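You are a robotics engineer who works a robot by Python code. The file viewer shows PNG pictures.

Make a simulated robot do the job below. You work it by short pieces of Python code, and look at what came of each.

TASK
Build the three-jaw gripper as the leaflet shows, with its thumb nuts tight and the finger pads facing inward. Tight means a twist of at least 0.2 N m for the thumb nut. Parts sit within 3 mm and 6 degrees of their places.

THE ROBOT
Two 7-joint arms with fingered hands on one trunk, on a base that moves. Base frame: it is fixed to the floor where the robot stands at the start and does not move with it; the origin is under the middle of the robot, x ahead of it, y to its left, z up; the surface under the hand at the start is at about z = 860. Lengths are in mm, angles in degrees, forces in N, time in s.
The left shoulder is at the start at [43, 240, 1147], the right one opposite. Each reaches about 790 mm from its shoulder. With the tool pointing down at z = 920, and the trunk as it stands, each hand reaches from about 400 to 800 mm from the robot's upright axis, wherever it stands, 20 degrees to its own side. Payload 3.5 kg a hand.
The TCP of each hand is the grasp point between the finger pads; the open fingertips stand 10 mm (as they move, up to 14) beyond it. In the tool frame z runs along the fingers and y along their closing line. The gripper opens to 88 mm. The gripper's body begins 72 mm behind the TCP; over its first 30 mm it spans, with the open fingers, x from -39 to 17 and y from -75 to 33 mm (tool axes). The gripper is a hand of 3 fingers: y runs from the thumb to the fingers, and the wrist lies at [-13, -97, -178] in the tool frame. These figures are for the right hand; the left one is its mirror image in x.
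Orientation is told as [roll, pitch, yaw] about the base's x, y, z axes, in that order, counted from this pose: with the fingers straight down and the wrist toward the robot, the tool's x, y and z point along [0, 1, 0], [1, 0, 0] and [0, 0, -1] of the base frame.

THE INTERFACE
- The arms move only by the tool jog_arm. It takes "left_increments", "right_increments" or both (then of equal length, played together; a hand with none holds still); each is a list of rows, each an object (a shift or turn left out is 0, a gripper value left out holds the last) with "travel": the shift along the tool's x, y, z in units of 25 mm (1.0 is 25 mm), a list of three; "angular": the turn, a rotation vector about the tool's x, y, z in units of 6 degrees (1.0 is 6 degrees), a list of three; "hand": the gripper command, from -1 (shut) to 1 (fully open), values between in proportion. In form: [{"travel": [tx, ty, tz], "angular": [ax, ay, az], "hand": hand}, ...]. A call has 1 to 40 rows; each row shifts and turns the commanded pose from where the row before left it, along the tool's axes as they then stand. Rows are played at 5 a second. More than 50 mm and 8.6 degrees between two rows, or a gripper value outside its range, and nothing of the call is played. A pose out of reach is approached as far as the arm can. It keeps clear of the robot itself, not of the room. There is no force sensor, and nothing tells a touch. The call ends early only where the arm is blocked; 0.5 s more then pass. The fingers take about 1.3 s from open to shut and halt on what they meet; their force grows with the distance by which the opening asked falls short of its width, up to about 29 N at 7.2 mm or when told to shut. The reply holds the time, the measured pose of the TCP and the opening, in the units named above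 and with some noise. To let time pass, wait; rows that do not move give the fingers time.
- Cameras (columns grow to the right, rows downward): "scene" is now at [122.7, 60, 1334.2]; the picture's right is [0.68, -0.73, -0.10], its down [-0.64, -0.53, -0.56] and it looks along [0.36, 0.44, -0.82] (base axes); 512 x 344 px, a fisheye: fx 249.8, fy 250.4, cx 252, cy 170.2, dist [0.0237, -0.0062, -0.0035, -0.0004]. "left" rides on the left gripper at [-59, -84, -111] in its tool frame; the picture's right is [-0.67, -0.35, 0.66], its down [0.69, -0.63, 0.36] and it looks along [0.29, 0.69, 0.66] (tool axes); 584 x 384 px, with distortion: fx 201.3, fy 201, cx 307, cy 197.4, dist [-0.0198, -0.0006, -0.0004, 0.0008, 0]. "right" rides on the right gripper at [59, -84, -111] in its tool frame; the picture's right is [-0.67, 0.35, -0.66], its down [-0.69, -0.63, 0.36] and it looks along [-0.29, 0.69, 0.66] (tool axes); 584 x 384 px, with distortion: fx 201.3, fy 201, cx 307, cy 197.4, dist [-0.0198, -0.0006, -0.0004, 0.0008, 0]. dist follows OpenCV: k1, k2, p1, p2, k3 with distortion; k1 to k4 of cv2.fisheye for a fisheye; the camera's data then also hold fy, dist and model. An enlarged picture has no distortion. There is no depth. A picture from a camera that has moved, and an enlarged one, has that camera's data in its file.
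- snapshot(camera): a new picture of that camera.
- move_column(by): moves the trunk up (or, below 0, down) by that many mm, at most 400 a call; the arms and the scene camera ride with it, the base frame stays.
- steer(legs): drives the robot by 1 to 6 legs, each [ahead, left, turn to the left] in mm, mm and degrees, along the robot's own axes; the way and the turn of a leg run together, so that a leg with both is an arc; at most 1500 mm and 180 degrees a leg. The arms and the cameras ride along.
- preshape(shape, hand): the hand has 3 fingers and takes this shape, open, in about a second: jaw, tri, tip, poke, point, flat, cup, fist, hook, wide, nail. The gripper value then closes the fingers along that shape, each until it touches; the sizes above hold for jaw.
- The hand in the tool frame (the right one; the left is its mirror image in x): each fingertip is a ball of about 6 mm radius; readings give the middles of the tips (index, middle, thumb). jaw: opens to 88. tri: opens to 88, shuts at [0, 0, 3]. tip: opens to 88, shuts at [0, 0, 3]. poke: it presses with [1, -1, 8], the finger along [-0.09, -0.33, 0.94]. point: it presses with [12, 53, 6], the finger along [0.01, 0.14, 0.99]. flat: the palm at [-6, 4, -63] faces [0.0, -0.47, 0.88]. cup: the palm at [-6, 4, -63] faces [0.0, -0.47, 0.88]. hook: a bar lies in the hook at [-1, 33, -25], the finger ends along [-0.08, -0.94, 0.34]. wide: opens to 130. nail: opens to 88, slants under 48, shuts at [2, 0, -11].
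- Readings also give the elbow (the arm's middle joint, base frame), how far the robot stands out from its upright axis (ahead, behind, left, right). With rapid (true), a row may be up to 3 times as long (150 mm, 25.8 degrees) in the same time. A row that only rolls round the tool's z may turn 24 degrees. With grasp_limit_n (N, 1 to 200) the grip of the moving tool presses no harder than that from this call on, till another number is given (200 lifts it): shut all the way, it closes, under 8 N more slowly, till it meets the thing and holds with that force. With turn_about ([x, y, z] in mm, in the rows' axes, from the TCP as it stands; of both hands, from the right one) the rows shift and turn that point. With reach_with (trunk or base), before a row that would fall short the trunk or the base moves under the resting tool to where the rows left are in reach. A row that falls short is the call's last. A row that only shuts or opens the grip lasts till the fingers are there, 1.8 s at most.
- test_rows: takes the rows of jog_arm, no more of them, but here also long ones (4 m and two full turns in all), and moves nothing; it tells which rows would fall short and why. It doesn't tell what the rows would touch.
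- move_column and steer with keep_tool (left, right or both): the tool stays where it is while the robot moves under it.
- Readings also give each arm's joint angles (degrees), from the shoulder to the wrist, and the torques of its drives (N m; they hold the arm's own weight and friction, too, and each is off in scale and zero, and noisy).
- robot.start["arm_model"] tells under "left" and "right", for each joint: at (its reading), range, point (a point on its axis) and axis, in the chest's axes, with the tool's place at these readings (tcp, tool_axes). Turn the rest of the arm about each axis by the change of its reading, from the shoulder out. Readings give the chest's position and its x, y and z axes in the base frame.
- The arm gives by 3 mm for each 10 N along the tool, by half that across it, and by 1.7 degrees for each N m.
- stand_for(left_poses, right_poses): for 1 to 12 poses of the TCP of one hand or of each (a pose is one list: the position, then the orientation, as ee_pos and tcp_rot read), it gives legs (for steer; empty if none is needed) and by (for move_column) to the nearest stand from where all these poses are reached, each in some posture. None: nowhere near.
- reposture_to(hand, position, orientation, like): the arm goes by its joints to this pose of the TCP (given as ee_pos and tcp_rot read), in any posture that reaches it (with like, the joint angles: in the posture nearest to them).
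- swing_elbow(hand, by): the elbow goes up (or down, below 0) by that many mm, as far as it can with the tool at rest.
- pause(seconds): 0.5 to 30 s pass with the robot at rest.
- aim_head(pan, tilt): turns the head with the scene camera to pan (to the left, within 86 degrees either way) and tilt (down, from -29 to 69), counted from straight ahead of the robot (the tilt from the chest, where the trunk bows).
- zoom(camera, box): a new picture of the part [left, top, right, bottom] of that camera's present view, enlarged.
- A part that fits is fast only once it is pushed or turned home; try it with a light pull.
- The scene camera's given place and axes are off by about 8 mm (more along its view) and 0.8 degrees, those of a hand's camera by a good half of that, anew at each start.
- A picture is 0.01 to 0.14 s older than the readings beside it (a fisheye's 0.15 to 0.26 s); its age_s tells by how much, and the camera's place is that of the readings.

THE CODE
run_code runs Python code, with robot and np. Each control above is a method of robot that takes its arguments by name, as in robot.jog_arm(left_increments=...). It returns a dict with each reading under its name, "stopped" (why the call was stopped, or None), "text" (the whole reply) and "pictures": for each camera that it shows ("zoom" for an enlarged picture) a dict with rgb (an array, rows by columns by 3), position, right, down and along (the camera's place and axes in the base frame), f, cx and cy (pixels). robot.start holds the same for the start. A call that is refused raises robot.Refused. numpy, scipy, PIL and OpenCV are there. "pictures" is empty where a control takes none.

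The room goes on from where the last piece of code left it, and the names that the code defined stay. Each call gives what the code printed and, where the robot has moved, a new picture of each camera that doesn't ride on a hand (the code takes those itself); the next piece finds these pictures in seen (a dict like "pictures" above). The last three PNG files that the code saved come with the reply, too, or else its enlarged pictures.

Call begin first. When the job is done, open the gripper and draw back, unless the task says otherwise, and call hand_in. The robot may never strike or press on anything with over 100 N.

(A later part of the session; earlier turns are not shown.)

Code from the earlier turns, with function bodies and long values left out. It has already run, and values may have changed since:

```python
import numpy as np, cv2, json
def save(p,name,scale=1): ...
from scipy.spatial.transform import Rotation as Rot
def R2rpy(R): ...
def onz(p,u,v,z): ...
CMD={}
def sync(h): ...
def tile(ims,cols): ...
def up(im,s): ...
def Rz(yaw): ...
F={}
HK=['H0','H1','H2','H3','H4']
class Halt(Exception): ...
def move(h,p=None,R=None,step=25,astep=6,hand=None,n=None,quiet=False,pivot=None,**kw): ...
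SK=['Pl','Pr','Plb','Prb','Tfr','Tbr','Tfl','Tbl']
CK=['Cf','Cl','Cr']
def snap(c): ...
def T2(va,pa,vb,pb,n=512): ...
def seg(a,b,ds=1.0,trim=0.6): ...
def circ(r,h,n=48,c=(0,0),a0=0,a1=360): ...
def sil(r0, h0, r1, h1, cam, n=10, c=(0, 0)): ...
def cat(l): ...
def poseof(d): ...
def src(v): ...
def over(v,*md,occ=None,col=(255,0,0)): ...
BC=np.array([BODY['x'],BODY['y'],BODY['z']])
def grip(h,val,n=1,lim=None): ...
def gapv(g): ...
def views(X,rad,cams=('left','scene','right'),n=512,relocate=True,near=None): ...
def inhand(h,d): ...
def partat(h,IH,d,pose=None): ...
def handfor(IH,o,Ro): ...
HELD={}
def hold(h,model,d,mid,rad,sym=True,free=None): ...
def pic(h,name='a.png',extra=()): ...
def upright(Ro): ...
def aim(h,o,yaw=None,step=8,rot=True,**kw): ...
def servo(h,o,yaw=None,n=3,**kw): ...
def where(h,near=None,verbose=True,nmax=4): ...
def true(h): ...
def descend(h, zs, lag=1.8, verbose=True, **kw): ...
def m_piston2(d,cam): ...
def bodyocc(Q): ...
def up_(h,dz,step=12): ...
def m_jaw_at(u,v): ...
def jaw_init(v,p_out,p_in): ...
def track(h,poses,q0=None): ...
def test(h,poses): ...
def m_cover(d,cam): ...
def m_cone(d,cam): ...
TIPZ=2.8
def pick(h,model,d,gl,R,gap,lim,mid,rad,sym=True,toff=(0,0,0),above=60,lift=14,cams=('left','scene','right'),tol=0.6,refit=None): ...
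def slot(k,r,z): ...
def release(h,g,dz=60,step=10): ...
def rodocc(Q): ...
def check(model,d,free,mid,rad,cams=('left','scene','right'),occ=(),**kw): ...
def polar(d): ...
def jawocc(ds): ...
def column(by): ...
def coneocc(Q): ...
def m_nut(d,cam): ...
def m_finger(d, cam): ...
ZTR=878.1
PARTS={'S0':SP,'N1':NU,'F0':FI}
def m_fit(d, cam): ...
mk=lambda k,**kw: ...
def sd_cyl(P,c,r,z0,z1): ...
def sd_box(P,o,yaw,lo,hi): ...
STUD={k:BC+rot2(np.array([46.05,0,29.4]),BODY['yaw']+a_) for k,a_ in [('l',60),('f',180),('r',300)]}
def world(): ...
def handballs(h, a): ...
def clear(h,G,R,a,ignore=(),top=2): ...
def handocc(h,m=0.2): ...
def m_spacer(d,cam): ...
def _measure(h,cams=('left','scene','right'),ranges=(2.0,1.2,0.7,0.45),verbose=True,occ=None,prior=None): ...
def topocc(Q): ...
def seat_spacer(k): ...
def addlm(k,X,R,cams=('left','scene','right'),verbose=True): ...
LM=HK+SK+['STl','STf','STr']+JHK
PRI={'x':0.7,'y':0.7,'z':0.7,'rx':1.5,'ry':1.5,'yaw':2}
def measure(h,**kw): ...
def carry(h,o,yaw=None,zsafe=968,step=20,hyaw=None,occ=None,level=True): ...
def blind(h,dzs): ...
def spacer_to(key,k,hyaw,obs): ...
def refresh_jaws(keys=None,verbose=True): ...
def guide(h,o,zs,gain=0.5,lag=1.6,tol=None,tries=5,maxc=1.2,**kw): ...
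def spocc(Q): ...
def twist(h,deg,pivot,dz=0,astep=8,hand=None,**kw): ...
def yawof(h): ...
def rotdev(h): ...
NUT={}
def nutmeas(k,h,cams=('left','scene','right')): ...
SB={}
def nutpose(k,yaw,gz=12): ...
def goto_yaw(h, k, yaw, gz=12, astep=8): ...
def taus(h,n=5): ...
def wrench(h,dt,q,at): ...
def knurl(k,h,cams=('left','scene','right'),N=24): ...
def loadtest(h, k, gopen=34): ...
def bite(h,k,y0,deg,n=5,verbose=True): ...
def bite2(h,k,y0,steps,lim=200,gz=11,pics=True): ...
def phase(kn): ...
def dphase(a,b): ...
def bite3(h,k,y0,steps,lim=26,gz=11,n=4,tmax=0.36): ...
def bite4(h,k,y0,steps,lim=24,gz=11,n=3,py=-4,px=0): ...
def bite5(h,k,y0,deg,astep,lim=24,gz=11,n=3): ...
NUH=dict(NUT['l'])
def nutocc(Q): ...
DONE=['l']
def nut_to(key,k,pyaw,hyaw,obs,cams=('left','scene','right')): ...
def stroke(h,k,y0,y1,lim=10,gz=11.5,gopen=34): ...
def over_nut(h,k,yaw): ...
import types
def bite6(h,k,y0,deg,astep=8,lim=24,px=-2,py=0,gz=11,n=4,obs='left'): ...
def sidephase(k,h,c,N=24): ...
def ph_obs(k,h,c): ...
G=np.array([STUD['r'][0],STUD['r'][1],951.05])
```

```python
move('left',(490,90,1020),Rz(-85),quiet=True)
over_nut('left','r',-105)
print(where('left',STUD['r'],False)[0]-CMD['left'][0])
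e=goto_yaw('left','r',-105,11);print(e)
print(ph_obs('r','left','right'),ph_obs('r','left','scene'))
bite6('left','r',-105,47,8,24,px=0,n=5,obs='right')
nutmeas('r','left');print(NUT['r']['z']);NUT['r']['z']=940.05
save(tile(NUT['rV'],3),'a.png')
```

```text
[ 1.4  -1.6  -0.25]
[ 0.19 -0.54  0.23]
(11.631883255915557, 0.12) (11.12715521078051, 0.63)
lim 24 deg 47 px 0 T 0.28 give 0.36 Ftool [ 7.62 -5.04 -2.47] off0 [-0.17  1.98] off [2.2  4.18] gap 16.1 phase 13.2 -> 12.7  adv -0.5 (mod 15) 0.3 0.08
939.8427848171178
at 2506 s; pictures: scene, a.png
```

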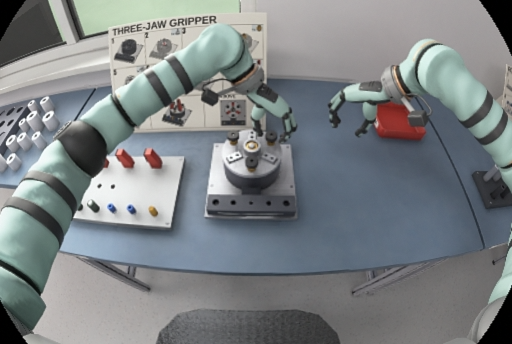

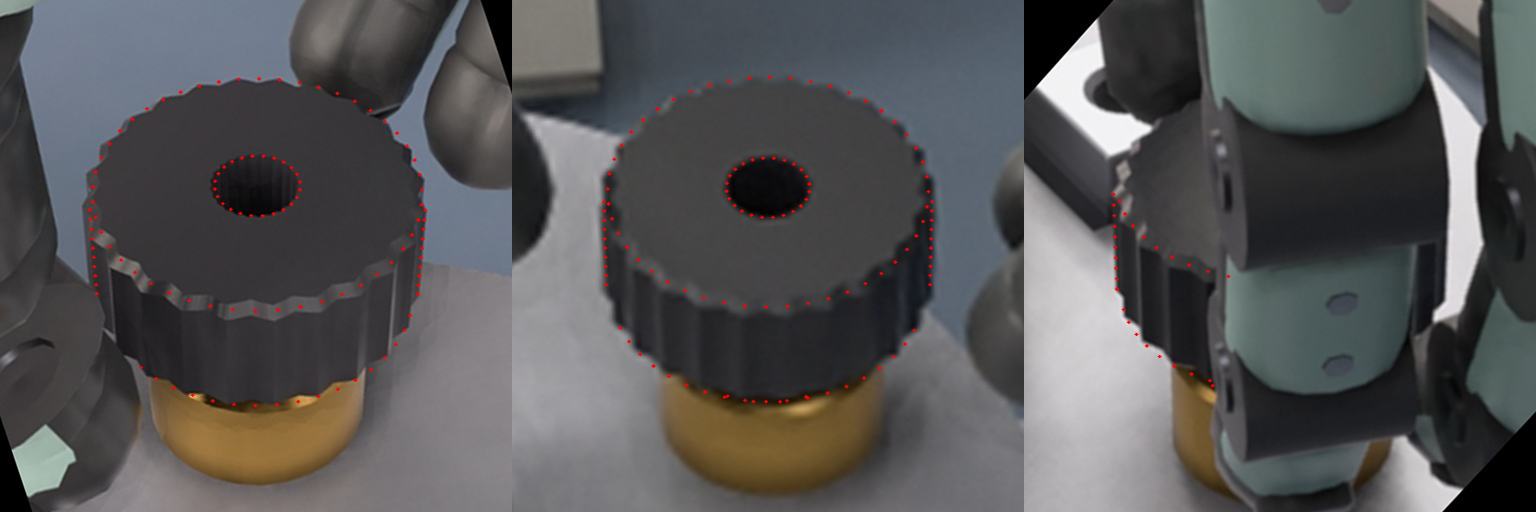

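```python
for deg,lim in [(47,24),(50,25),(44,25)]:
    bite6('left','r',-105,deg,8,lim,px=0,n=5,obs='scene')
nutmeas('r','left');print(NUT['r']['z']);NUT['r']['z']=940.05
save(tile(NUT['rV'],3),'a.png')
```

```text
lim 24 deg 47 px 0 T 0.12 give -0.03 Ftool [-0.93 -9.54  1.38] off0 [-0.72  2.74] off [-4.65 -1.41] gap 1.3 phase 10.9 -> 8.0  adv -2.9 (mod 15) 0.61 0.58
lim 25 deg 50 px 0 T 0.29 give 0.46 Ftool [ 2.1  -0.44 -3.74] off0 [-1.19  1.8 ] off [-0.78  4.08] gap 15.0 phase 8.0 -> 7.8  adv -0.2 (mod 15) 0.59 0.6
lim 25 deg 44 px 0 T -0.02 give -0.13 Ftool [ -1.61 -12.08   5.37] off0 [-0.01  1.63] off [-5.11 -2.35] gap 0.4 phase 7.7 -> 7.8  adv 0.1 (mod 15) 0.6 0.59
939.7924840632518
at 2563 s; pictures: scene, a.png
```

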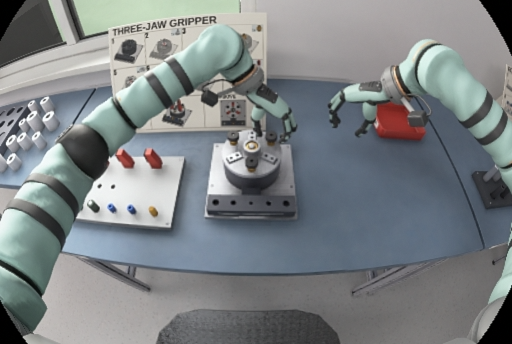

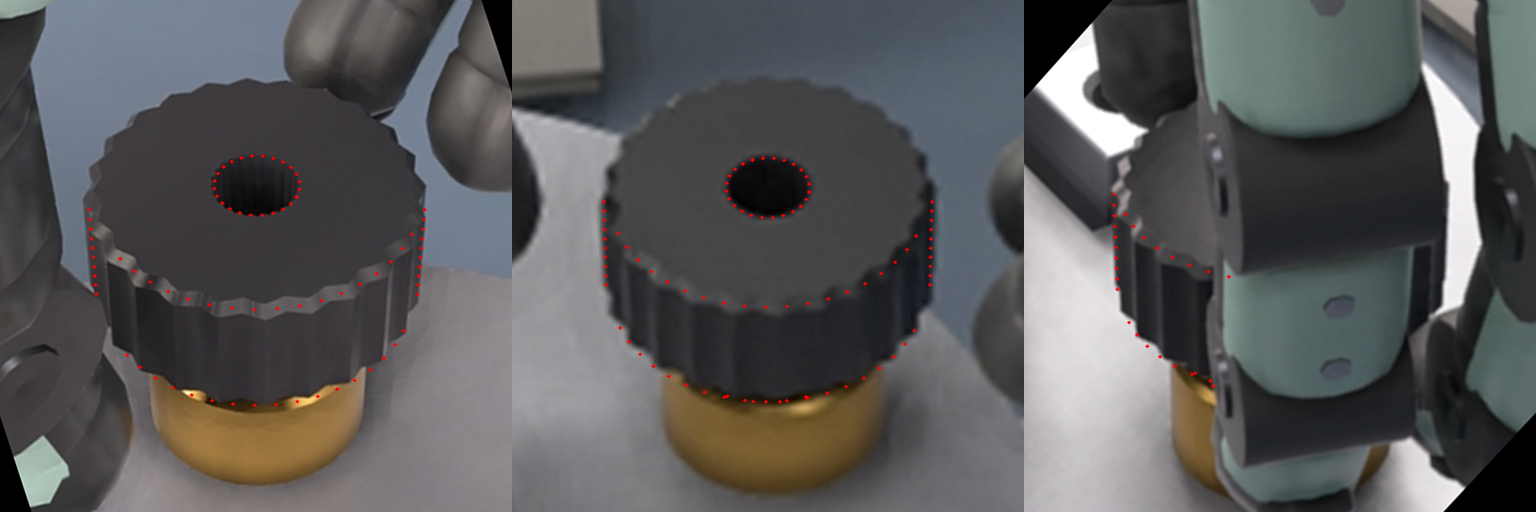

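```python
up_('left',60)
move('left',(490,90,1020),Rz(-85),quiet=True)
move('left',(470,190,1010),Rz(-55),quiet=True)
refresh_jaws()
for k in range(3):
    o,i=F['JH%do'%k],F['JH%di'%k];v=o-i
    print(k,(o+i)/2,np.linalg.norm(v),np.degrees(np.arctan2(v[1],v[0])),np.linalg.norm(((o+i)/2-BC)[:2]))
z1=robot.zoom(camera='scene',box=[150,85,255,135])['pictures']['zoom']['rgb']
save(up(z1,2),'a.png')
save(tile([v['rgb'] if isinstance(v,dict) and 'rgb' in v else v for v in views(BC+[0,0,15],70)],3),'b.png')
print(PARTS['F0'])
```

```text
JH0o [544.77  -9.15 936.12] [-0.01 -0.01 -0.  ] [0.07 0.13 0.1 ]
JH0i [530.79  -8.77 936.12] [ 0.02 -0.02 -0.  ] [0.08 0.12 0.09]
JH1o [474.19  33.88 936.12] [-0.03  0.01  0.  ] [0.07 0.08 0.06]
JH1i [480.99  21.62 936.12] [0.   0.02 0.  ] [0.06 0.07 0.06]
JH2o [473.   -48.99 936.12] [0.05 0.04 0.  ] [0.09 0.11 0.09]
JH2i [480.26 -36.98 936.12] [ 0.05  0.02 -0.  ] [0.07 0.1  0.07]
0 [537.78  -8.96 936.12] 13.989717755046163 -1.5576451897811872 40.6674420384989
1 [477.59  27.75 936.12] 14.014152070195731 119.00641982841556 41.00991685430574
2 [476.63 -42.99 936.12] 14.025243250495288 -121.1471343559211 40.277569241111706
{'x': 498.1551619648607, 'y': 215.83041441828945, 'z': 878.1, 'yaw': -91.74892037478304, 'w': 17.093315451561164, 'l': 24.539303032036624, 'xt': 1.5995431012880825, 'H': 52.169799533682976, 'h1': 19.25438444361191, 'pt': 3.4572783198603343, 'wp': 17.262813748278926, 'p0': 25.01924602599196, 'p1': 51.74723969687635, 'Lp': 0, 'rp': 2.8, 'xq': 0, '_inl': [(137, 147), (100, 148), (117, 146)]}
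at 2569 s; pictures: scene, a.png, b.png
```

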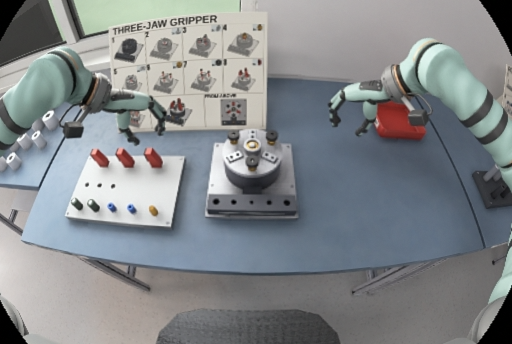

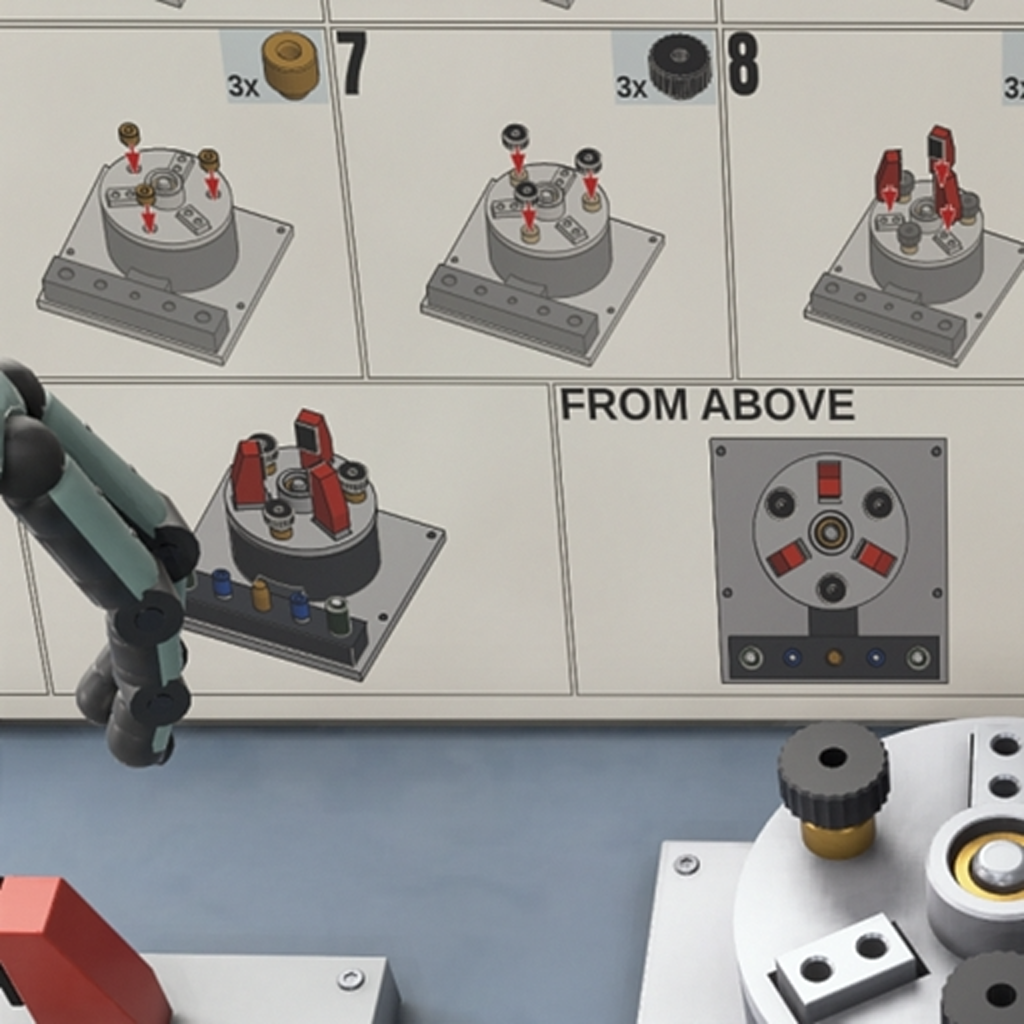

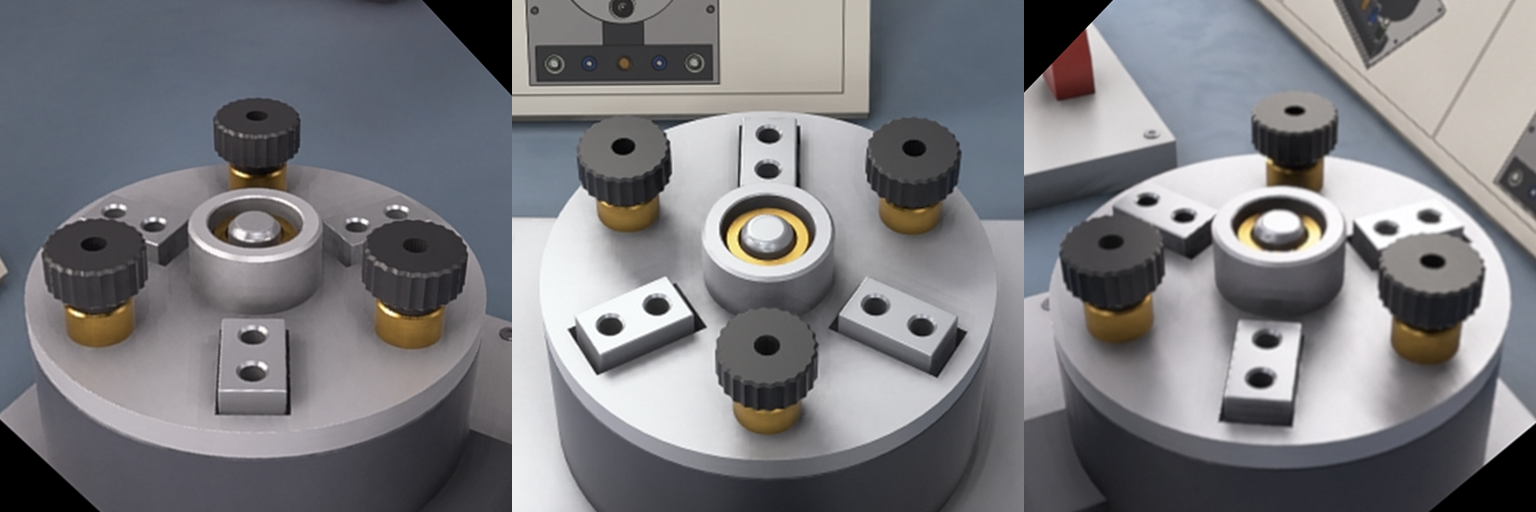

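```python
JT={}
for k in range(3):
    o,i=F['JH%do'%k],F['JH%di'%k];v=o-i;JT[k]=((o+i)/2,np.degrees(np.arctan2(v[1],v[0])))
def gp(d,yaw,z=28): 
    o,Ro=poseof(d);return o+Ro@[-2.5,0,z]+[0,0,TIPZ],Rz(yaw)
def tp(k,yaw,z=28):
    return JT[k][0]+Rot.from_euler('z',JT[k][1],degrees=True).as_matrix()@[-2.5,0,z]+[0,0,TIPZ],Rz(yaw)
def hi(pr,dz=70): return pr[0]+[0,0,dz],pr[1]
def path(h,d,y0,k,y1):
    a=gp(d,y0);b=tp(k,y1);ya=yawof(h)
    P=[(a[0]+[0,0,90],Rz((ya+y0)/2)),hi(a,90),a,hi(a,120),((a[0]+b[0])/2+[0,0,95],Rz((y0+y1)/2)),hi(b),b]
    return test(h,P).split('\n')[:3]
print('L j2',path('left',PARTS['F2'],-2.4,2,-31.1))
print('L j1',path('left',PARTS['F1'],-1.5,1,-151))
print('L j1b',path('left',PARTS['F1'],-181.5,1,-331))
print('L j0',path('left',PARTS['F0'],-181.7,0,-91.6))
print('R j0',path('right',PARTS['F0'],-1.7,0,88.5))
print('R j1',path('right',PARTS['F0'],178.3,1,29))
print(TIPZ,LM,HK,SK)
print(robot.start['arm_model']['left'])
```

```text
L j2 ['every row is in reach', 'left fingertips at the last pose, as now bent (base frame): [[365.0, 360.0, 963.0], [366.0, 374.0, 964.0], [319.0, 372.0, 964.0]]']
L j1 ['left hand would fall short: row 8 (row 8: joint 5 at its end (1 is at the shoulder); short by 11.0 mm and 6.0 degrees; another posture of the arm reaches the last pose; with reach_with the robot looks for a place from which the rows are in reach)', 'left fingertips at the last pose, as now bent (base frame): [[296.0, 415.0, 963.0], [308.0, 407.0, 964.0], [329.0, 449.0, 964.0]]']
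L j1b ['left hand would fall short: row 3, 4, 5, 6, 7, 8, 9, 10 (row 3: joint 5 at its end (1 is at the shoulder); short by 0.0 mm and 32.0 degrees; another posture of the arm reaches the last pose; with reach_with the robot looks for a place from which the rows are in reach)', 'left fingertips at the last pose, as now bent (base frame): [[334.0, 444.0, 963.0], [323.0, 452.0, 964.0], [301.0, 410.0, 964.0]]']
L j0 ['left hand would fall short: row 3, 4, 5, 6, 7, 8 (row 3: joint 5 at its end (1 is at the shoulder); short by 1.0 mm and 21.0 degrees; another posture of the arm reaches the last pose; with reach_with the robot looks for a place from which the rows are in reach)', 'left fingertips at the last pose, as now bent (base frame): [[384.0, 398.0, 963.0], [397.0, 404.0, 964.0], [372.0, 444.0, 964.0]]']
R j0 ['right hand would fall short: row 3, 4, 5, 6 (row 3: the arm would meet the other arm; short by 0.0 mm and 19.0 degrees; another posture of the arm reaches the last pose; with reach_with the robot looks for a place from which the rows are in reach)', 'right fingertips at the last pose, as now bent (base frame): [[365.0, 441.0, 964.0], [379.0, 445.0, 964.0], [391.0, 400.0, 965.0]]']
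R j1 ['right hand would fall short: row 2, 3, 4, 5, 6, 7 (row 2: the arm is stretched; short by 16.0 mm and 3.0 degrees; another posture of the arm reaches the last pose; with reach_with the robot looks for a place from which the rows are in reach)', 'right fingertips at the last pose, as now bent (base frame): [[323.0, 452.0, 964.0], [334.0, 443.0, 964.0], [301.0, 410.0, 965.0]]']
2.8 ['H0', 'H1', 'H2', 'H3', 'H4', 'Pl', 'Pr', 'Plb', 'Prb', 'Tfr', 'Tbr', 'Tfl', 'Tbl', 'JH0o', 'JH0i', 'JH1o', 'JH1i', 'JH2o', 'JH2i'] ['H0', 'H1', 'H2', 'H3', 'H4'] ['Pl', 'Pr', 'Plb', 'Prb', 'Tfr', 'Tbr', 'Tfl', 'Tbl']
{'at': [-27.53, 87.08, 72.26, 129.32, 128.91, -105.76, 65.61], 'range': [[-66.0, 170.0], [-23.0, 147.0], [-147.0, 147.0], [2.0, 144.0], [-164.0, 164.0], [-164.0, 164.0], [-172.0, 172.0]], 'point': [[37.7, 171.2, 1.2], [28.4, 237.9, 3.5], [14.1, 327.1, 2.3], [0.2, 538.6, 20.6], [66.7, 514.1, 85.3], [188.8, 410.4, 195.3], [227.9, 410.4, 156.5]], 'axis': [[0.0008, -0.9549, -0.297], [0.8876, 0.1375, -0.4397], [0.1591, -0.9872, 0.0125], [0.7137, 0.1063, -0.6923], [-0.6285, 0.5334, -0.5661], [-0.9109, -0.3564, -0.208], [-0.7096, -0.0012, 0.7046]], 'slides': [False, False, False, False, False, False, False], 'tcp': [310.1, 398.0, 33.1], 'tool_axes': [[0.0007, 1.0, 0.0024], [0.9898, -0.0011, 0.1427], [0.1427, 0.0023, -0.9898]]}
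at 2569 s; pictures: scene
```

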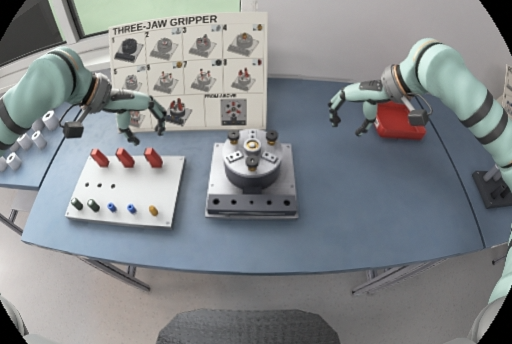

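```python
def Rl(yaw,lean): return Rz(yaw)@Rot.from_euler('y',lean,degrees=True).as_matrix()
def gp(d,yaw,lean=0,z=28): 
    o,Ro=poseof(d);R=Rl(yaw,lean);return o+Ro@[-2.5,0,z]-R@[0,0,TIPZ],R
def tp(k,yaw,lean=0,z=28):
    R=Rl(yaw,lean);return JT[k][0]+Rot.from_euler('z',JT[k][1],degrees=True).as_matrix()@[-2.5,0,z]-R@[0,0,TIPZ],R
def path(h,d,y0,k,y1,lean=0):
    a=gp(d,y0,lean);b=tp(k,y1,lean);ya=yawof(h)
    P=[(a[0]+[0,0,90],Rl((ya+y0)/2,lean/2)),hi(a,90),a,hi(a,100),((a[0]+b[0])/2+[0,0,75],Rl((y0+y1)/2,lean)),hi(b,40),b]
    return test(h,P).split('\n')[0]
for lean in (-20,-10,0,10,20): print(lean,'L j1',path('left',PARTS['F1'],-1.5,1,-151,lean))
```

```text
-20 L j1 left hand would fall short: row 8, 9 (row 8: joint 5 at its end (1 is at the shoulder); short by 64.0 mm and 35.0 degrees; another posture of the arm reaches the last pose; with reach_with the robot looks for a place from which the rows are in reach)
-10 L j1 left hand would fall short: row 8, 9 (row 8: joint 5 at its end (1 is at the shoulder); short by 28.0 mm and 15.0 degrees; another posture of the arm reaches the last pose; with reach_with the robot looks for a place from which the rows are in reach)
0 L j1 every row is in reach
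10 L j1 every row is in reach
20 L j1 every row is in reach
at 2569 s; pictures: scene
```

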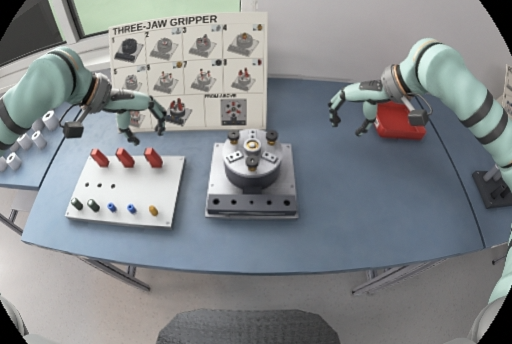

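```python
print(test('left',[((470,400,1020),Rz(-50))]))
move('left',(470,400,1020),Rz(-50))
for lean in (-15,0,15): print(lean,'R j0',path('right',PARTS['F0'],-1.7,0,88.5,lean))
d,ims=check(m_finger,PARTS['F0'],['x','y','yaw'],[0,0,26],36,cams=('left','scene'))
print({k:round(d[k],2) for k in ['x','y','z','yaw']})
save(tile(ims,3),'a.png')
```

```text
every row is in reach
left fingertips at the last pose, as now bent (base frame): [[166.0, 749.0, 1016.0], [172.0, 762.0, 1017.0], [127.0, 775.0, 1017.0]]
left pos [ 470.1  398.4 1020.6] rot [  0.1   0.2 -50.2] gap 32.5 q [37, 98, -24, 99, 141, -72, -20] t 2571.7
-15 R j0 right hand would fall short: row 3, 4, 5, 6 (row 3: the arm would meet the robot's body; short by 0.0 mm and 17.0 degrees; another posture of the arm reaches the last pose; with reach_with the robot looks for a place from which the rows are in reach)
0 R j0 every row is in reach
15 R j0 every row is in reach
{'x': 498.28, 'y': 215.73, 'yaw': -91.52} inliers [(109, 148), (112, 148)]
{'x': 498.28, 'y': 215.73, 'z': 878.1, 'yaw': -91.52}
at 2572 s; pictures: scene, a.png
```

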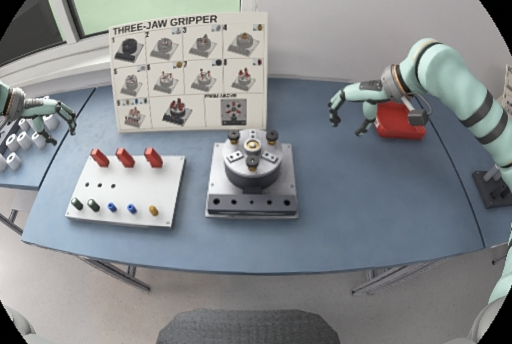

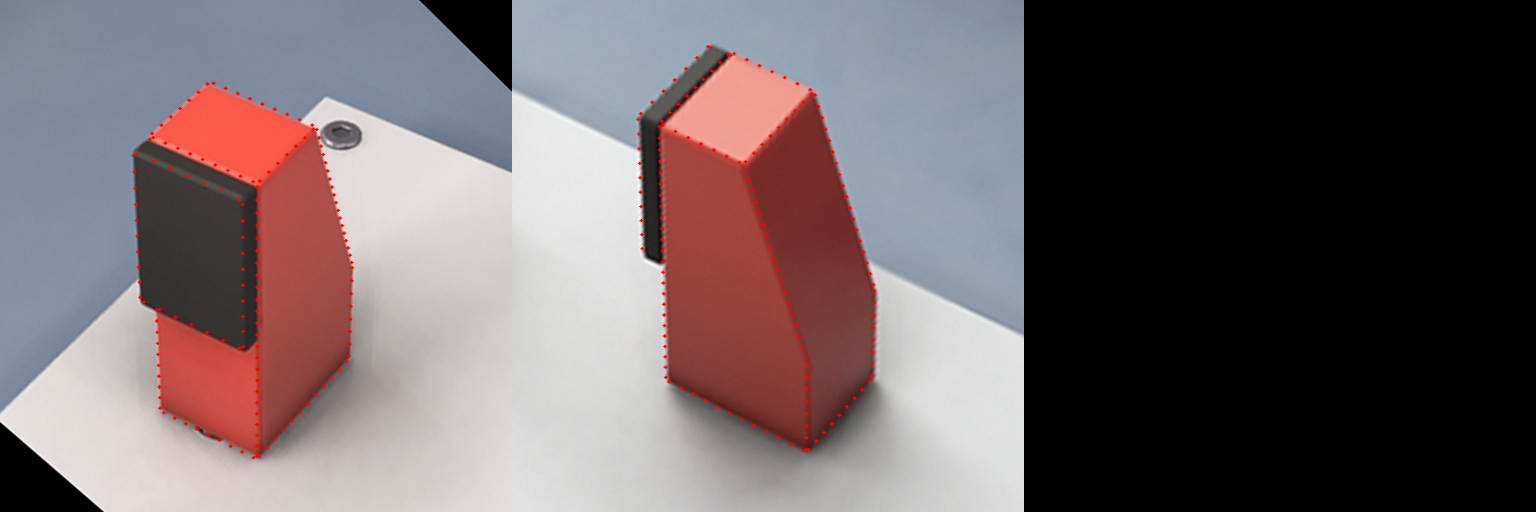

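```python
PARTS['F0']=d
R=Rl(-1.5,5)
print(clear('right',poseof(d)[0]+poseof(d)[1]@[-2.5,0,28],R,21,ignore=('F0',)))
move('right',(495,-20,1040),Rl(25,3),quiet=True)
move('right',(495,150,1020),Rl(3,5),quiet=False)
pick('right',m_finger,d,[-2.5,0,28],R,30,14,[0,0,22],38,sym=False,toff=(0,0,0),above=70,lift=0,refit=['x','y','yaw'])
dd=measure('right');pic('right')
```

```text
[('tray', 20.4), ('F1', 48.1)]
right pos [ 494.6  149.  1021.3] rot [ 4.9 -0.1  3.2] gap 35.4 q [103, 14, -70, 84, 89, -106, 122] t 2576.0
{'x': 498.41, 'y': 215.62, 'yaw': -91.72} inliers [(105, 135), (85, 102), (54, 124)]
grasp err [-0.25  0.31  0.42] tries 2 bias [ 1.49  1.39 -1.03]
gap 12.6 tips [[6.4, 10.6, 4.3], [-7.8, 11.0, 2.8], [-0.2, -14.3, 1.7]]
part [498.05 215.39 877.57] tilt -0.5 0.3 yaw -91.6 inh [-5.54 -0.22 31.21] hand-cmd [ 1.38  1.55 -0.52] [(121, 133), (61, 82), (108, 119)] gap 12.6
at 2586 s; pictures: scene, a.png
```

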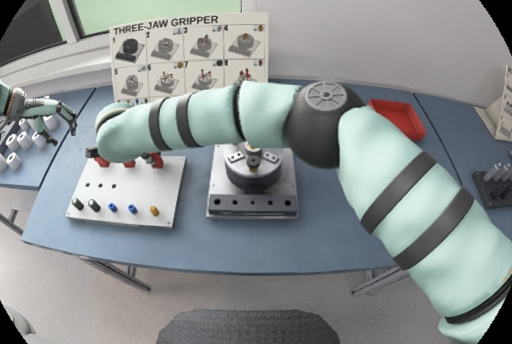

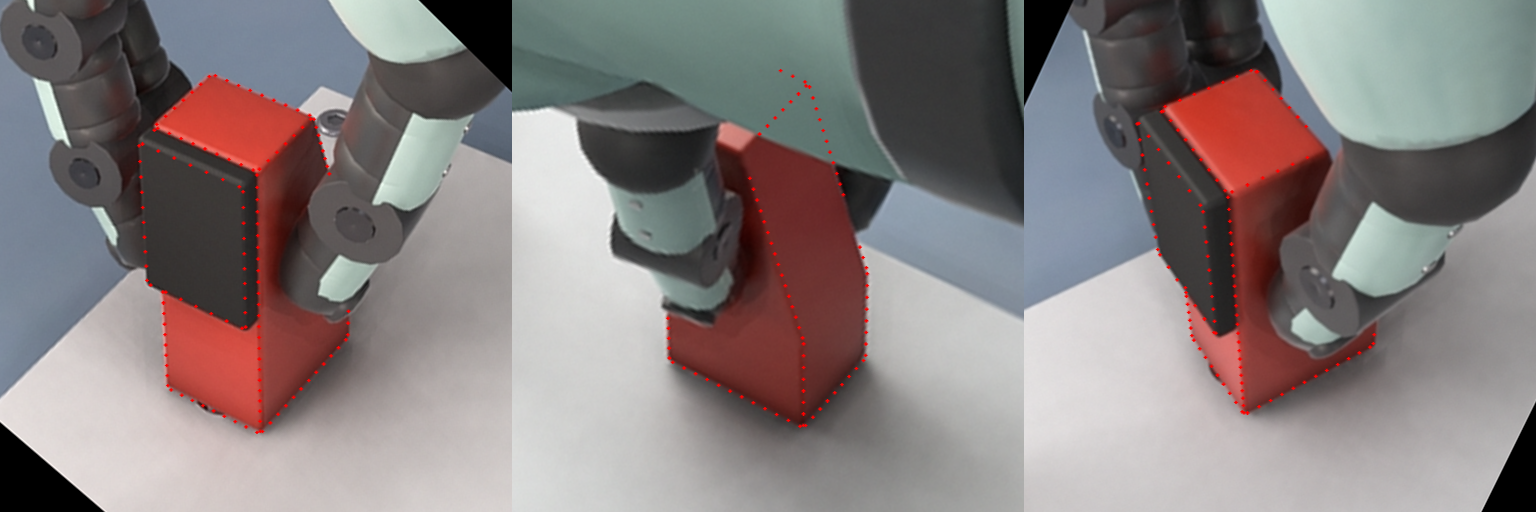

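```python
up_('right',9,step=3);dd=measure('right',cams=('left','right'))
up_('right',18,step=3);dd=measure('right',cams=('left','right'))
o=poseof(dd)[0]
V=views(o+[0,0,-4],24,('left','scene','right'))
save(tile([over(v,(m_finger,dd)) for v in V],3),'a.png')
```

```text
part [496.34 212.91 886.35] tilt -1.3 0.9 yaw -91.8 inh [-5.95 -0.8  31.13] hand-cmd [ 0.24 -0.53 -0.82] [(121, 133), (104, 118)] gap 12.5
part [496.8  212.68 904.92] tilt -1.3 1.6 yaw -91.3 inh [-6.26 -0.6  31.12] hand-cmd [ 0.59 -0.5  -0.21] [(117, 133), (110, 118)] gap 13.1
at 2589 s; pictures: scene, a.png
```

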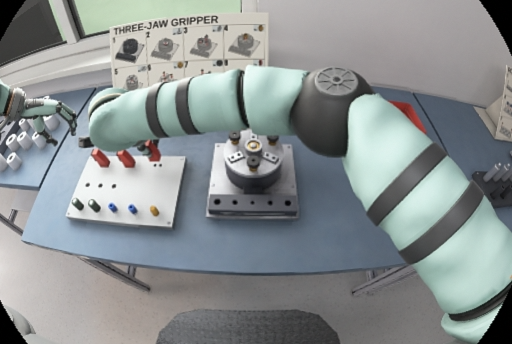

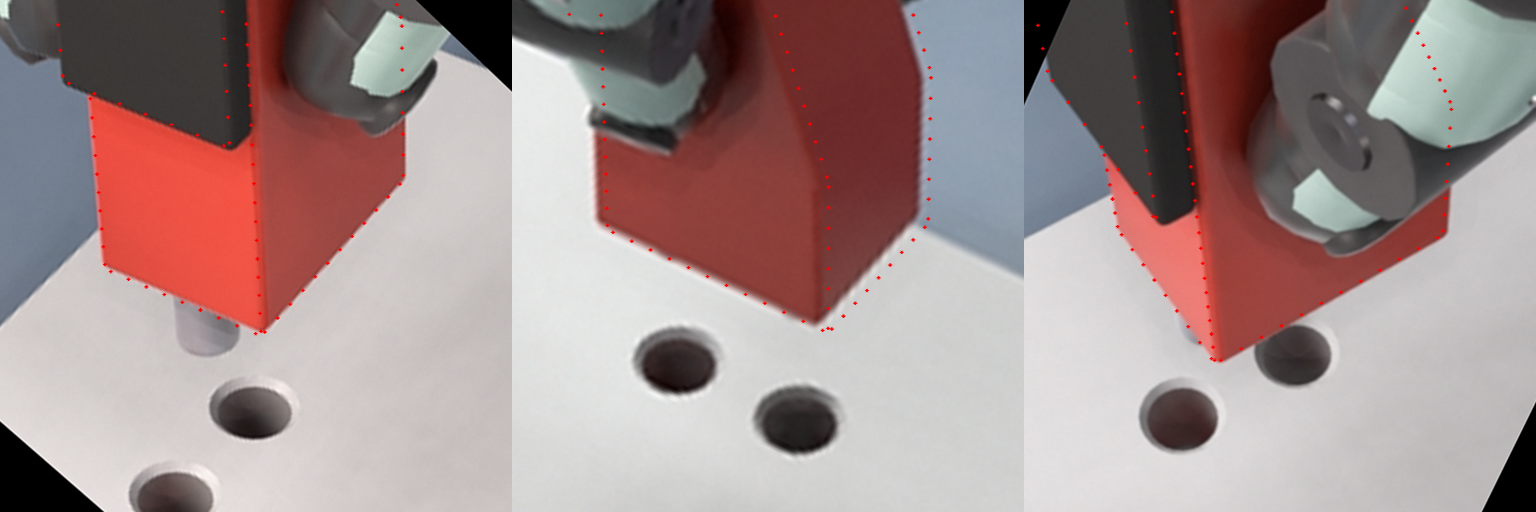

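```python
d0=PARTS['F0'];o0,R0=poseof(d0)
Vs=V[1]
for nm,px in (('TFi',(677-512,360)),('TFo',(799-512,420))):
    X=onz(Vs,px[0],px[1],ZTR);print(nm,X)
    rs=addlm(nm,X,3.9)
    if len(rs)>=2:
        pts=[o+d_*(ZTR-o[2])/d_[2] for o,d_ in rs];X=np.mean(pts,0);F[nm]=X;print(np.round(pts,2))
    print(nm,X,R0.T@(X-o0))
print(np.linalg.norm(F['TFi']-F['TFo']),R0.T@((F['TFi']+F['TFo'])/2-o0))
xq=(R0.T@((F['TFi']+F['TFo'])/2-o0))[0]
dd2=dict(dd,xq=xq,Lp=8,rp=2.8)
save(tile([over(v,(m_finger,dd2)) for v in V],3),'a.png')
```

```text
TFi [498.41 224.09 878.1 ]
   TFi left [-0.23  1.04  0.  ] 3.68 0.87
   TFi scene [-0.59 -0.51  0.  ] 3.65 0.83
   TFi right [-0.17  0.02  0.  ] 3.93 0.67
[[498.18 225.13 878.1 ]
 [497.82 223.58 878.1 ]
 [498.24 224.11 878.1 ]]
TFi [498.08 224.28 878.1 ] [-8.54 -0.42  0.  ]
TFo [498.13 209.92 878.1 ]
   TFo left [-0.22  1.2   0.  ] 3.67 0.87
   TFo right [-0.11  0.22  0.  ] 3.91 0.72
[[497.91 211.12 878.1 ]
 [498.02 210.14 878.1 ]]
TFo [497.96 210.63 878.1 ] [ 5.11 -0.18  0.  ]
13.646620110314421 [-1.71 -0.3   0.  ]
at 2589 s; pictures: a.png
```

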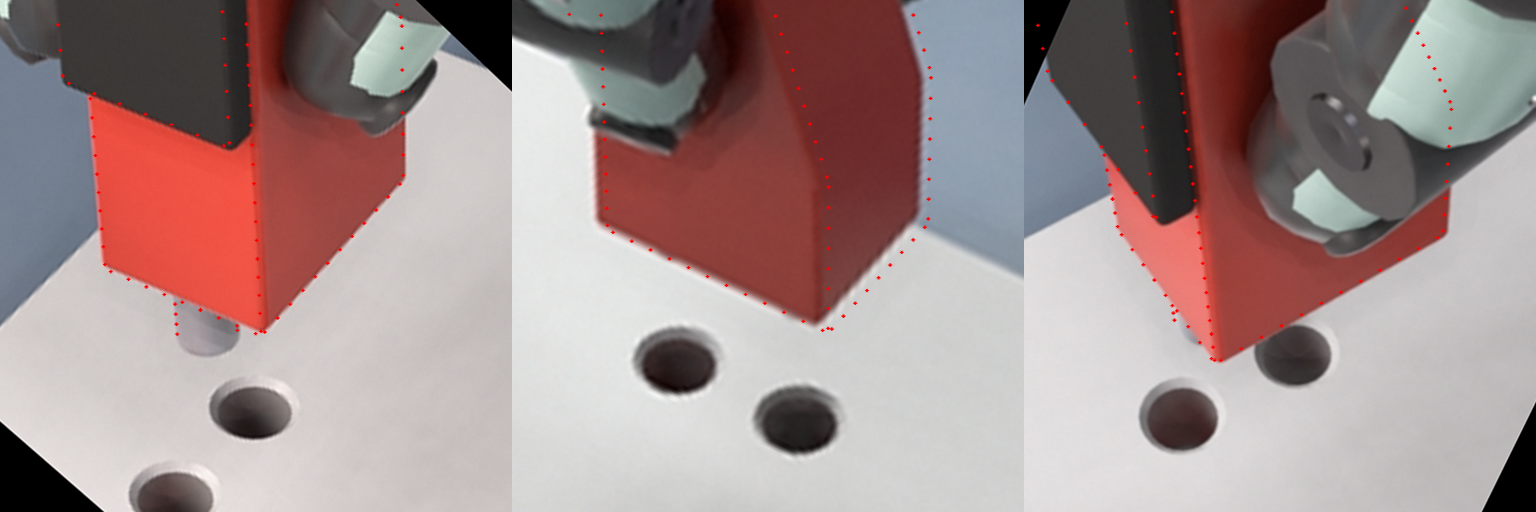

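```python
for k in ('TFi','TFo'):
    if k in CK: CK.remove(k)
del PARTS['F0']
H=HELD['right']
up_('right',95,step=15)
p,R=handfor(H['IH'],[JT[0][0][0],JT[0][0][1],1020],Rot.from_euler('z',JT[0][1],degrees=True).as_matrix())
move('right',p,R,step=18,astep=6)
print(test('left',[((520,250,1010),Rz(-75)),((560,160,960),Rz(-90))]))
move('left',(520,250,1010),Rz(-75),quiet=True);move('left',(560,160,960),Rz(-90))
dd=measure('right',ranges=(3,2,1.2,.7,.45),prior={k:3*v for k,v in PRI.items()})
o=poseof(dd)[0]
V=views(o+[0,0,-2],20,('left','scene','right'));dd2=dict(dd,xq=-1.4,Lp=8,rp=2.8)
save(tile([over(v,(m_finger,dd2)) for v in V]+[over(v,(m_finger,dd2),occ=H['oc']) for v in H['V']],3),'a.png')
```

```text
right pos [ 534.9   -6.9 1054.1] rot [ 6.2 -1.4 88.3] gap 0.0 q [88, 37, -51, 73, 135, -94, -5] t 2595.3
left hand would fall short: row 2, 3, 4, 5, 6 (row 2: joint 5 at its end (1 is at the shoulder); short by 29.0 mm and 33.0 degrees; the last pose is in reach with the trunk moved by -100.0 mm; with reach_with the robot looks for a place from which the rows are in reach)
left fingertips at the last pose, as now bent (base frame): [[347.0, 568.0, 964.0], [335.0, 562.0, 963.0], [322.0, 608.0, 963.0]]
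left pos [ 556.5  299.2 1052.6] rot [-36.1  17.6 -40.7] gap 32.5 q [72, 54, -23, 54, 148, -135, 45] t 2600.1
part [ 541.22   -4.81 1022.75] tilt 3.4 -1.9 yaw -2.8 inh [-8.52  2.82 29.83] hand-cmd [0.91 0.8  1.66] [(7, 63), (28, 88), (39, 105)] gap 0.0
at 2629 s; pictures: scene, a.png
```

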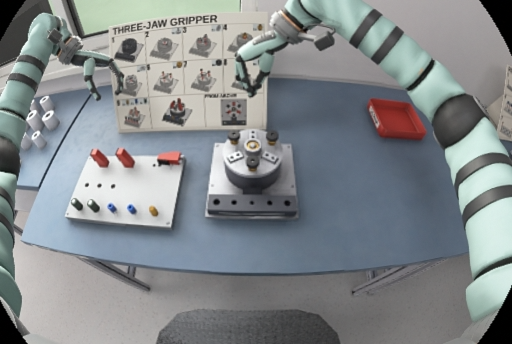

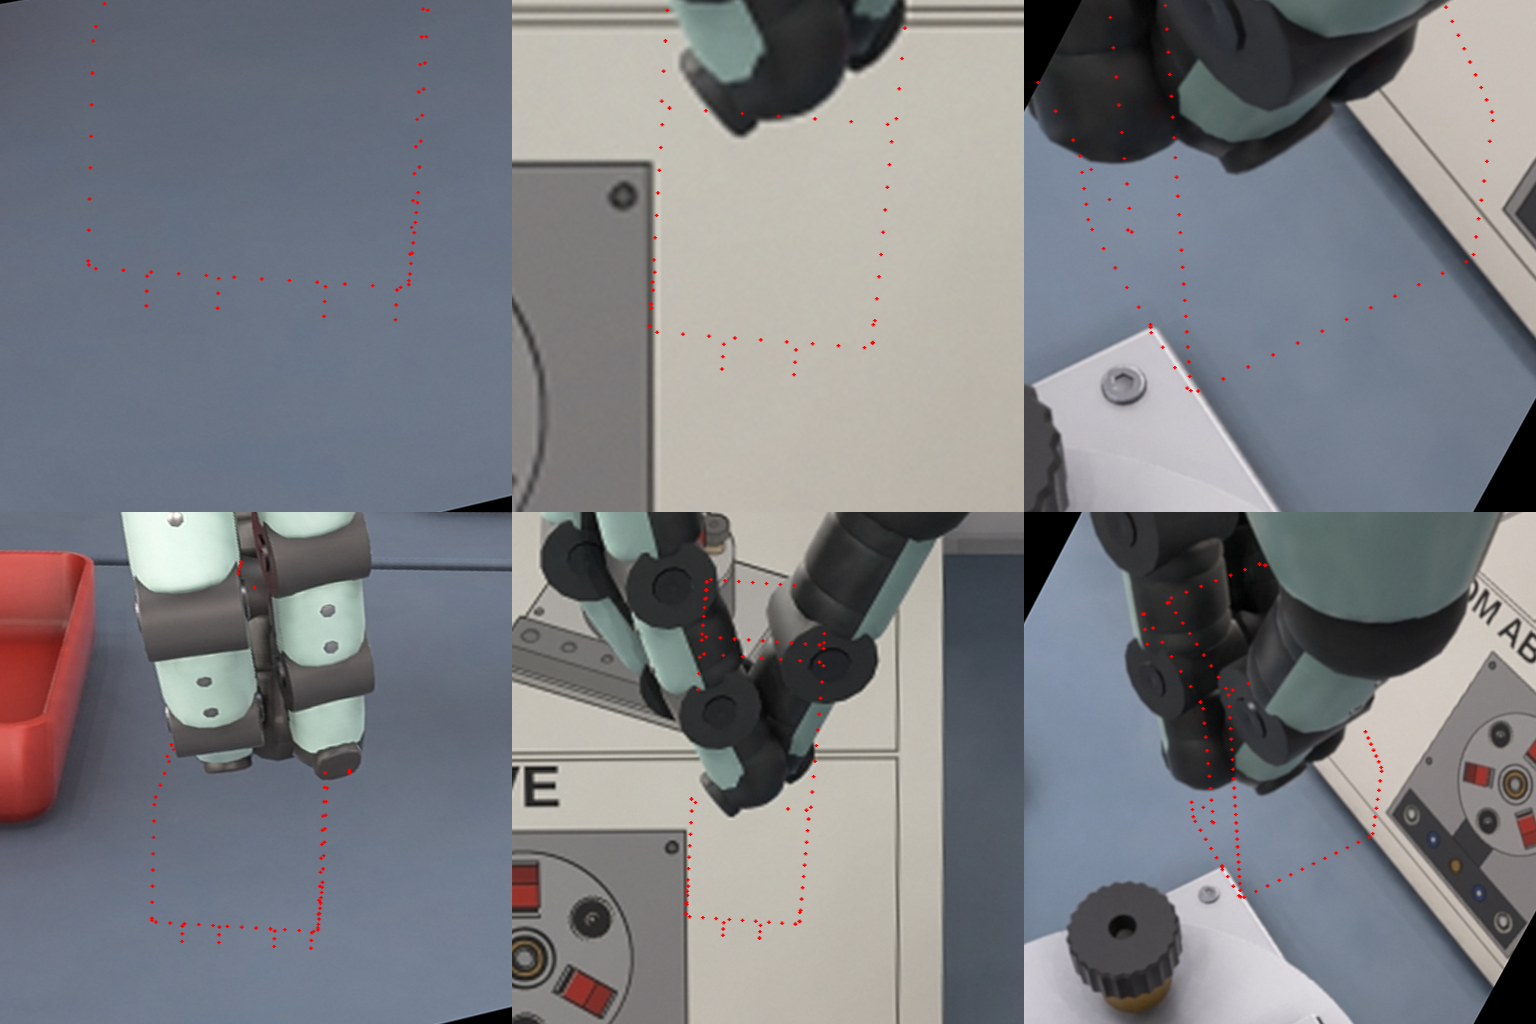

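```python
sync('left');print(CMD['left'])
print(test('left',[((500,360,1040),Rz(-50))]))
```

```text
(array([ 556.44,  298.44, 1051.1 ]), array([[-0.4 ,  0.71,  0.57],
       [-0.71, -0.64,  0.29],
       [ 0.57, -0.29,  0.77]]))
every row is in reach
left fingertips at the last pose, as now bent (base frame): [[226.0, 709.0, 1092.0], [228.0, 722.0, 1094.0], [188.0, 718.0, 1119.0]]
at 2631 s; pictures: scene
```

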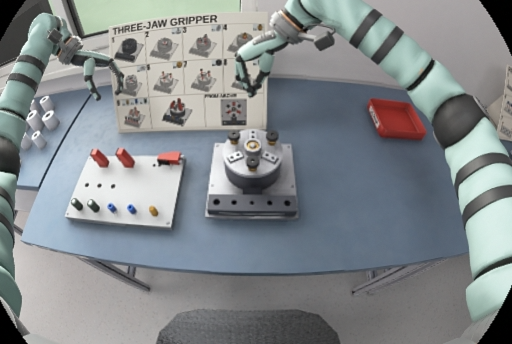

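```python
R0=np.array([[0,1,0],[1,0,0],[0,0,-1.]])
used={}
def names(co):
    s=set(co.co_names)
    for c_ in co.co_consts:
        if isinstance(c_,types.CodeType): s|=names(c_)
    return s
import dis
def gl(co):
    s={i.argval for i in dis.get_instructions(co) if i.opname=='LOAD_GLOBAL'}
    for c_ in co.co_consts:
        if isinstance(c_,types.CodeType): s|=gl(c_)
    return s
for n_,f_ in list(globals().items()):
    if isinstance(f_,types.FunctionType) and f_.__globals__ is globals():
        for g_ in gl(f_.__code__):
            if g_ in globals() and not isinstance(globals()[g_],(types.FunctionType,types.ModuleType,type)): used.setdefault(g_,[]).append(n_)
print({k:len(v) for k,v in used.items()})
```

```text
{'R0': 2, 'ST': 15, 'WR': 6, 'CMD': 23, 'robot': 11, 'AMn': 2, 'WO': 2, 'CAL': 3, 'F': 10, 'OBS': 2, 'HR': 6, 'd': 1, 'A': 1, 'CK': 2, 'SK': 1, 'HK': 2, 'DT': 3, 'LM': 2, 'MOUNT': 1, 'BODY': 4, 'TIPZ': 5, 'JT': 1, 'HELD': 9, 'PRI': 2, 'S': 1, 'ZT': 2, 'JA': 1, 'BC': 6, 'CONF': 1, 'est': 1, 'base': 1, 'STUD': 18, 'J1': 1, 'J2': 1, 'PARTS': 3, 'J0': 1, 'ZTR': 3, 'SPH': 2, 'OC': 3, 'JHK': 1, 'NUT': 10, 'PV': 9, 'SB': 1, 'SIGT': 1, 'DONE': 1, 'NUH': 1}
at 2631 s; pictures: none, as the robot has not moved
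```

```python
print({k:used[k] for k in ['d','A','S','est','base','JA','ZT']})
sync('left');print(R2rpy(CMD['left'][1]))
t=test('left',[((500,360,1040),Rz(-50))]);print(t)
def safemove(h,p,R,**kw):
    t=test(h,[(np.array(p,float),R)])
    if not t.startswith('every'): raise Halt(t)
    return move(h,p,R,**kw)
safemove('left',(500,360,1040),Rz(-50))
safemove('left',(500,300,1010),Rz(-50))
grip('right',gapv(34))
V=views(np.array([505,195,888.]),50,('left','scene','right'))
save(tile([v['rgb'] for v in V],3),'a.png')
```

```text
{'d': ['trial'], 'A': ['trial'], 'S': ['m_jaw_at'], 'est': ['mk'], 'base': ['mk'], 'JA': ['jaw_init'], 'ZT': ['m_jaw_at', 'jaw_init']}
[-36.3  17.7 -40.4]
every row is in reach
left fingertips at the last pose, as now bent (base frame): [[213.0, 724.0, 1037.0], [219.0, 737.0, 1038.0], [173.0, 750.0, 1038.0]]
left pos [ 501.   358.7 1043.1] rot [  0.3  -0.4 -50.1] gap 32.5 q [42, 57, 10, 97, 126, -126, 19] t 2636.0
left pos [ 501.6  296.7 1010.2] rot [  0.2  -0.2 -49.9] gap 32.5 q [41, 49, 6, 105, 117, -123, 24] t 2637.9
at 2639 s; pictures: scene, a.png
```

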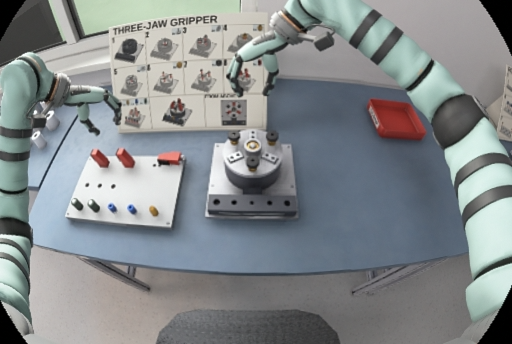

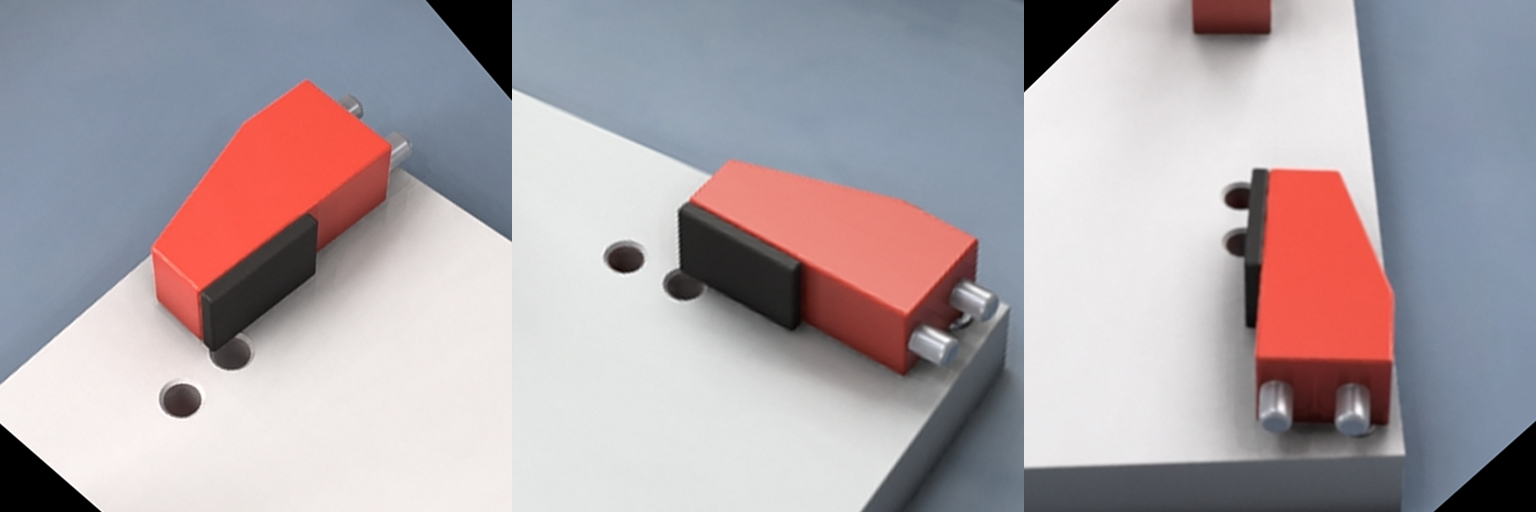

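```python
def poseof(d):
    R=Rot.from_euler('zxy',[d.get('yaw',0),d.get('rx',0),d.get('ry',0)],degrees=True).as_matrix()
    return np.array([d['x'],d['y'],d['z']]),(R@d['Rb'] if 'Rb' in d else R)
def partat(h,IH,d,pose=None):
    p,R=true(h) if pose is None else pose;o=p+R@IH[0];M=R@IH[1]
    if 'Rb' in d: M=M@d['Rb'].T
    e=Rot.from_matrix(M).as_euler('zxy',degrees=True)
    q=dict(d);q.update(x=o[0],y=o[1],z=o[2],yaw=e[0],rx=e[1],ry=e[2]);return q
def m_finger(d,cam):
    w=d['w']/2;xi,xo,xt,H,h1=-d['l']/2,d['l']/2,d['xt'],d['H'],d['h1'];xp=xi-d['pt'];wp=d['wp']/2;p0,p1=d['p0'],d['p1']
    E=[]
    prof=[(xi,0),(xo,0),(xo,h1),(xt,H),(xi,H)]
    for s in (-1,1):
        E+=[seg((a[0],s*w,a[1]),(b[0],s*w,b[1]),n) for a,b,n in zip(prof,prof[1:]+prof[:1],[12,8,18,7,24])]
        E+=[seg((xp,s*wp,p0),(xp,s*wp,p1),10)]
    E+=[seg((a[0],-w,a[1]),(a[0],w,a[1]),9) for a in prof if a[1]!=h1]+[seg((xp,-wp,p0),(xp,wp,p0),7),seg((xp,-wp,p1),(xp,wp,p1),7)]
    if d['Lp']>0:
        for s in (-1,1): E+=[sil(d['rp'],-d['Lp']+1,d['rp'],0,cam,6,(d['xq']+s*7,0)),circ(d['rp']-0.6,-d['Lp'],12,(d['xq']+s*7,0))]
    def inside(Q):
        x,y,z=Q[...,0],Q[...,1],Q[...,2];e=0.12
        return ((np.abs(y)<w-e)&(z>e)&(z<H-e)&(x>xi+e)&(x<np.interp(z,[h1,H],[xo,xt])-e))|((np.abs(y)<wp-e)&(x>xp+e)&(x<xi+1)&(z>p0+e)&(z<p1-e))|((z>-d['Lp']+e)&(z<.2)&(np.hypot(np.abs(x-d['xq'])-7,y)<np.minimum(d['rp'],d['rp']-0.6+z+d['Lp'])-e))
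    return cat(E),inside
FH={k:PARTS['F1'][k] for k in ['w','l','xt','H','h1','pt','wp','p0','p1']};FH.update(Lp=8,rp=2.9,xq=-1.4)
Vl=V
pa=T2(V[1],(906-512,313),V[2],(1257-1024,358));pb=T2(V[1],(977-512,240),V[2],(1391-1024,358));pc=T2(V[1],(692-512,201),V[2],(1269-1024,170))
print(pa,pb,pc)
```

```text
(array([498.99, 161.32, 895.55]), 0.37) (array([522.75, 158.73, 895.82]), 0.34) (array([503.93, 211.35, 895.88]), 0.01)
at 2639 s; pictures: none, as the robot has not moved
```

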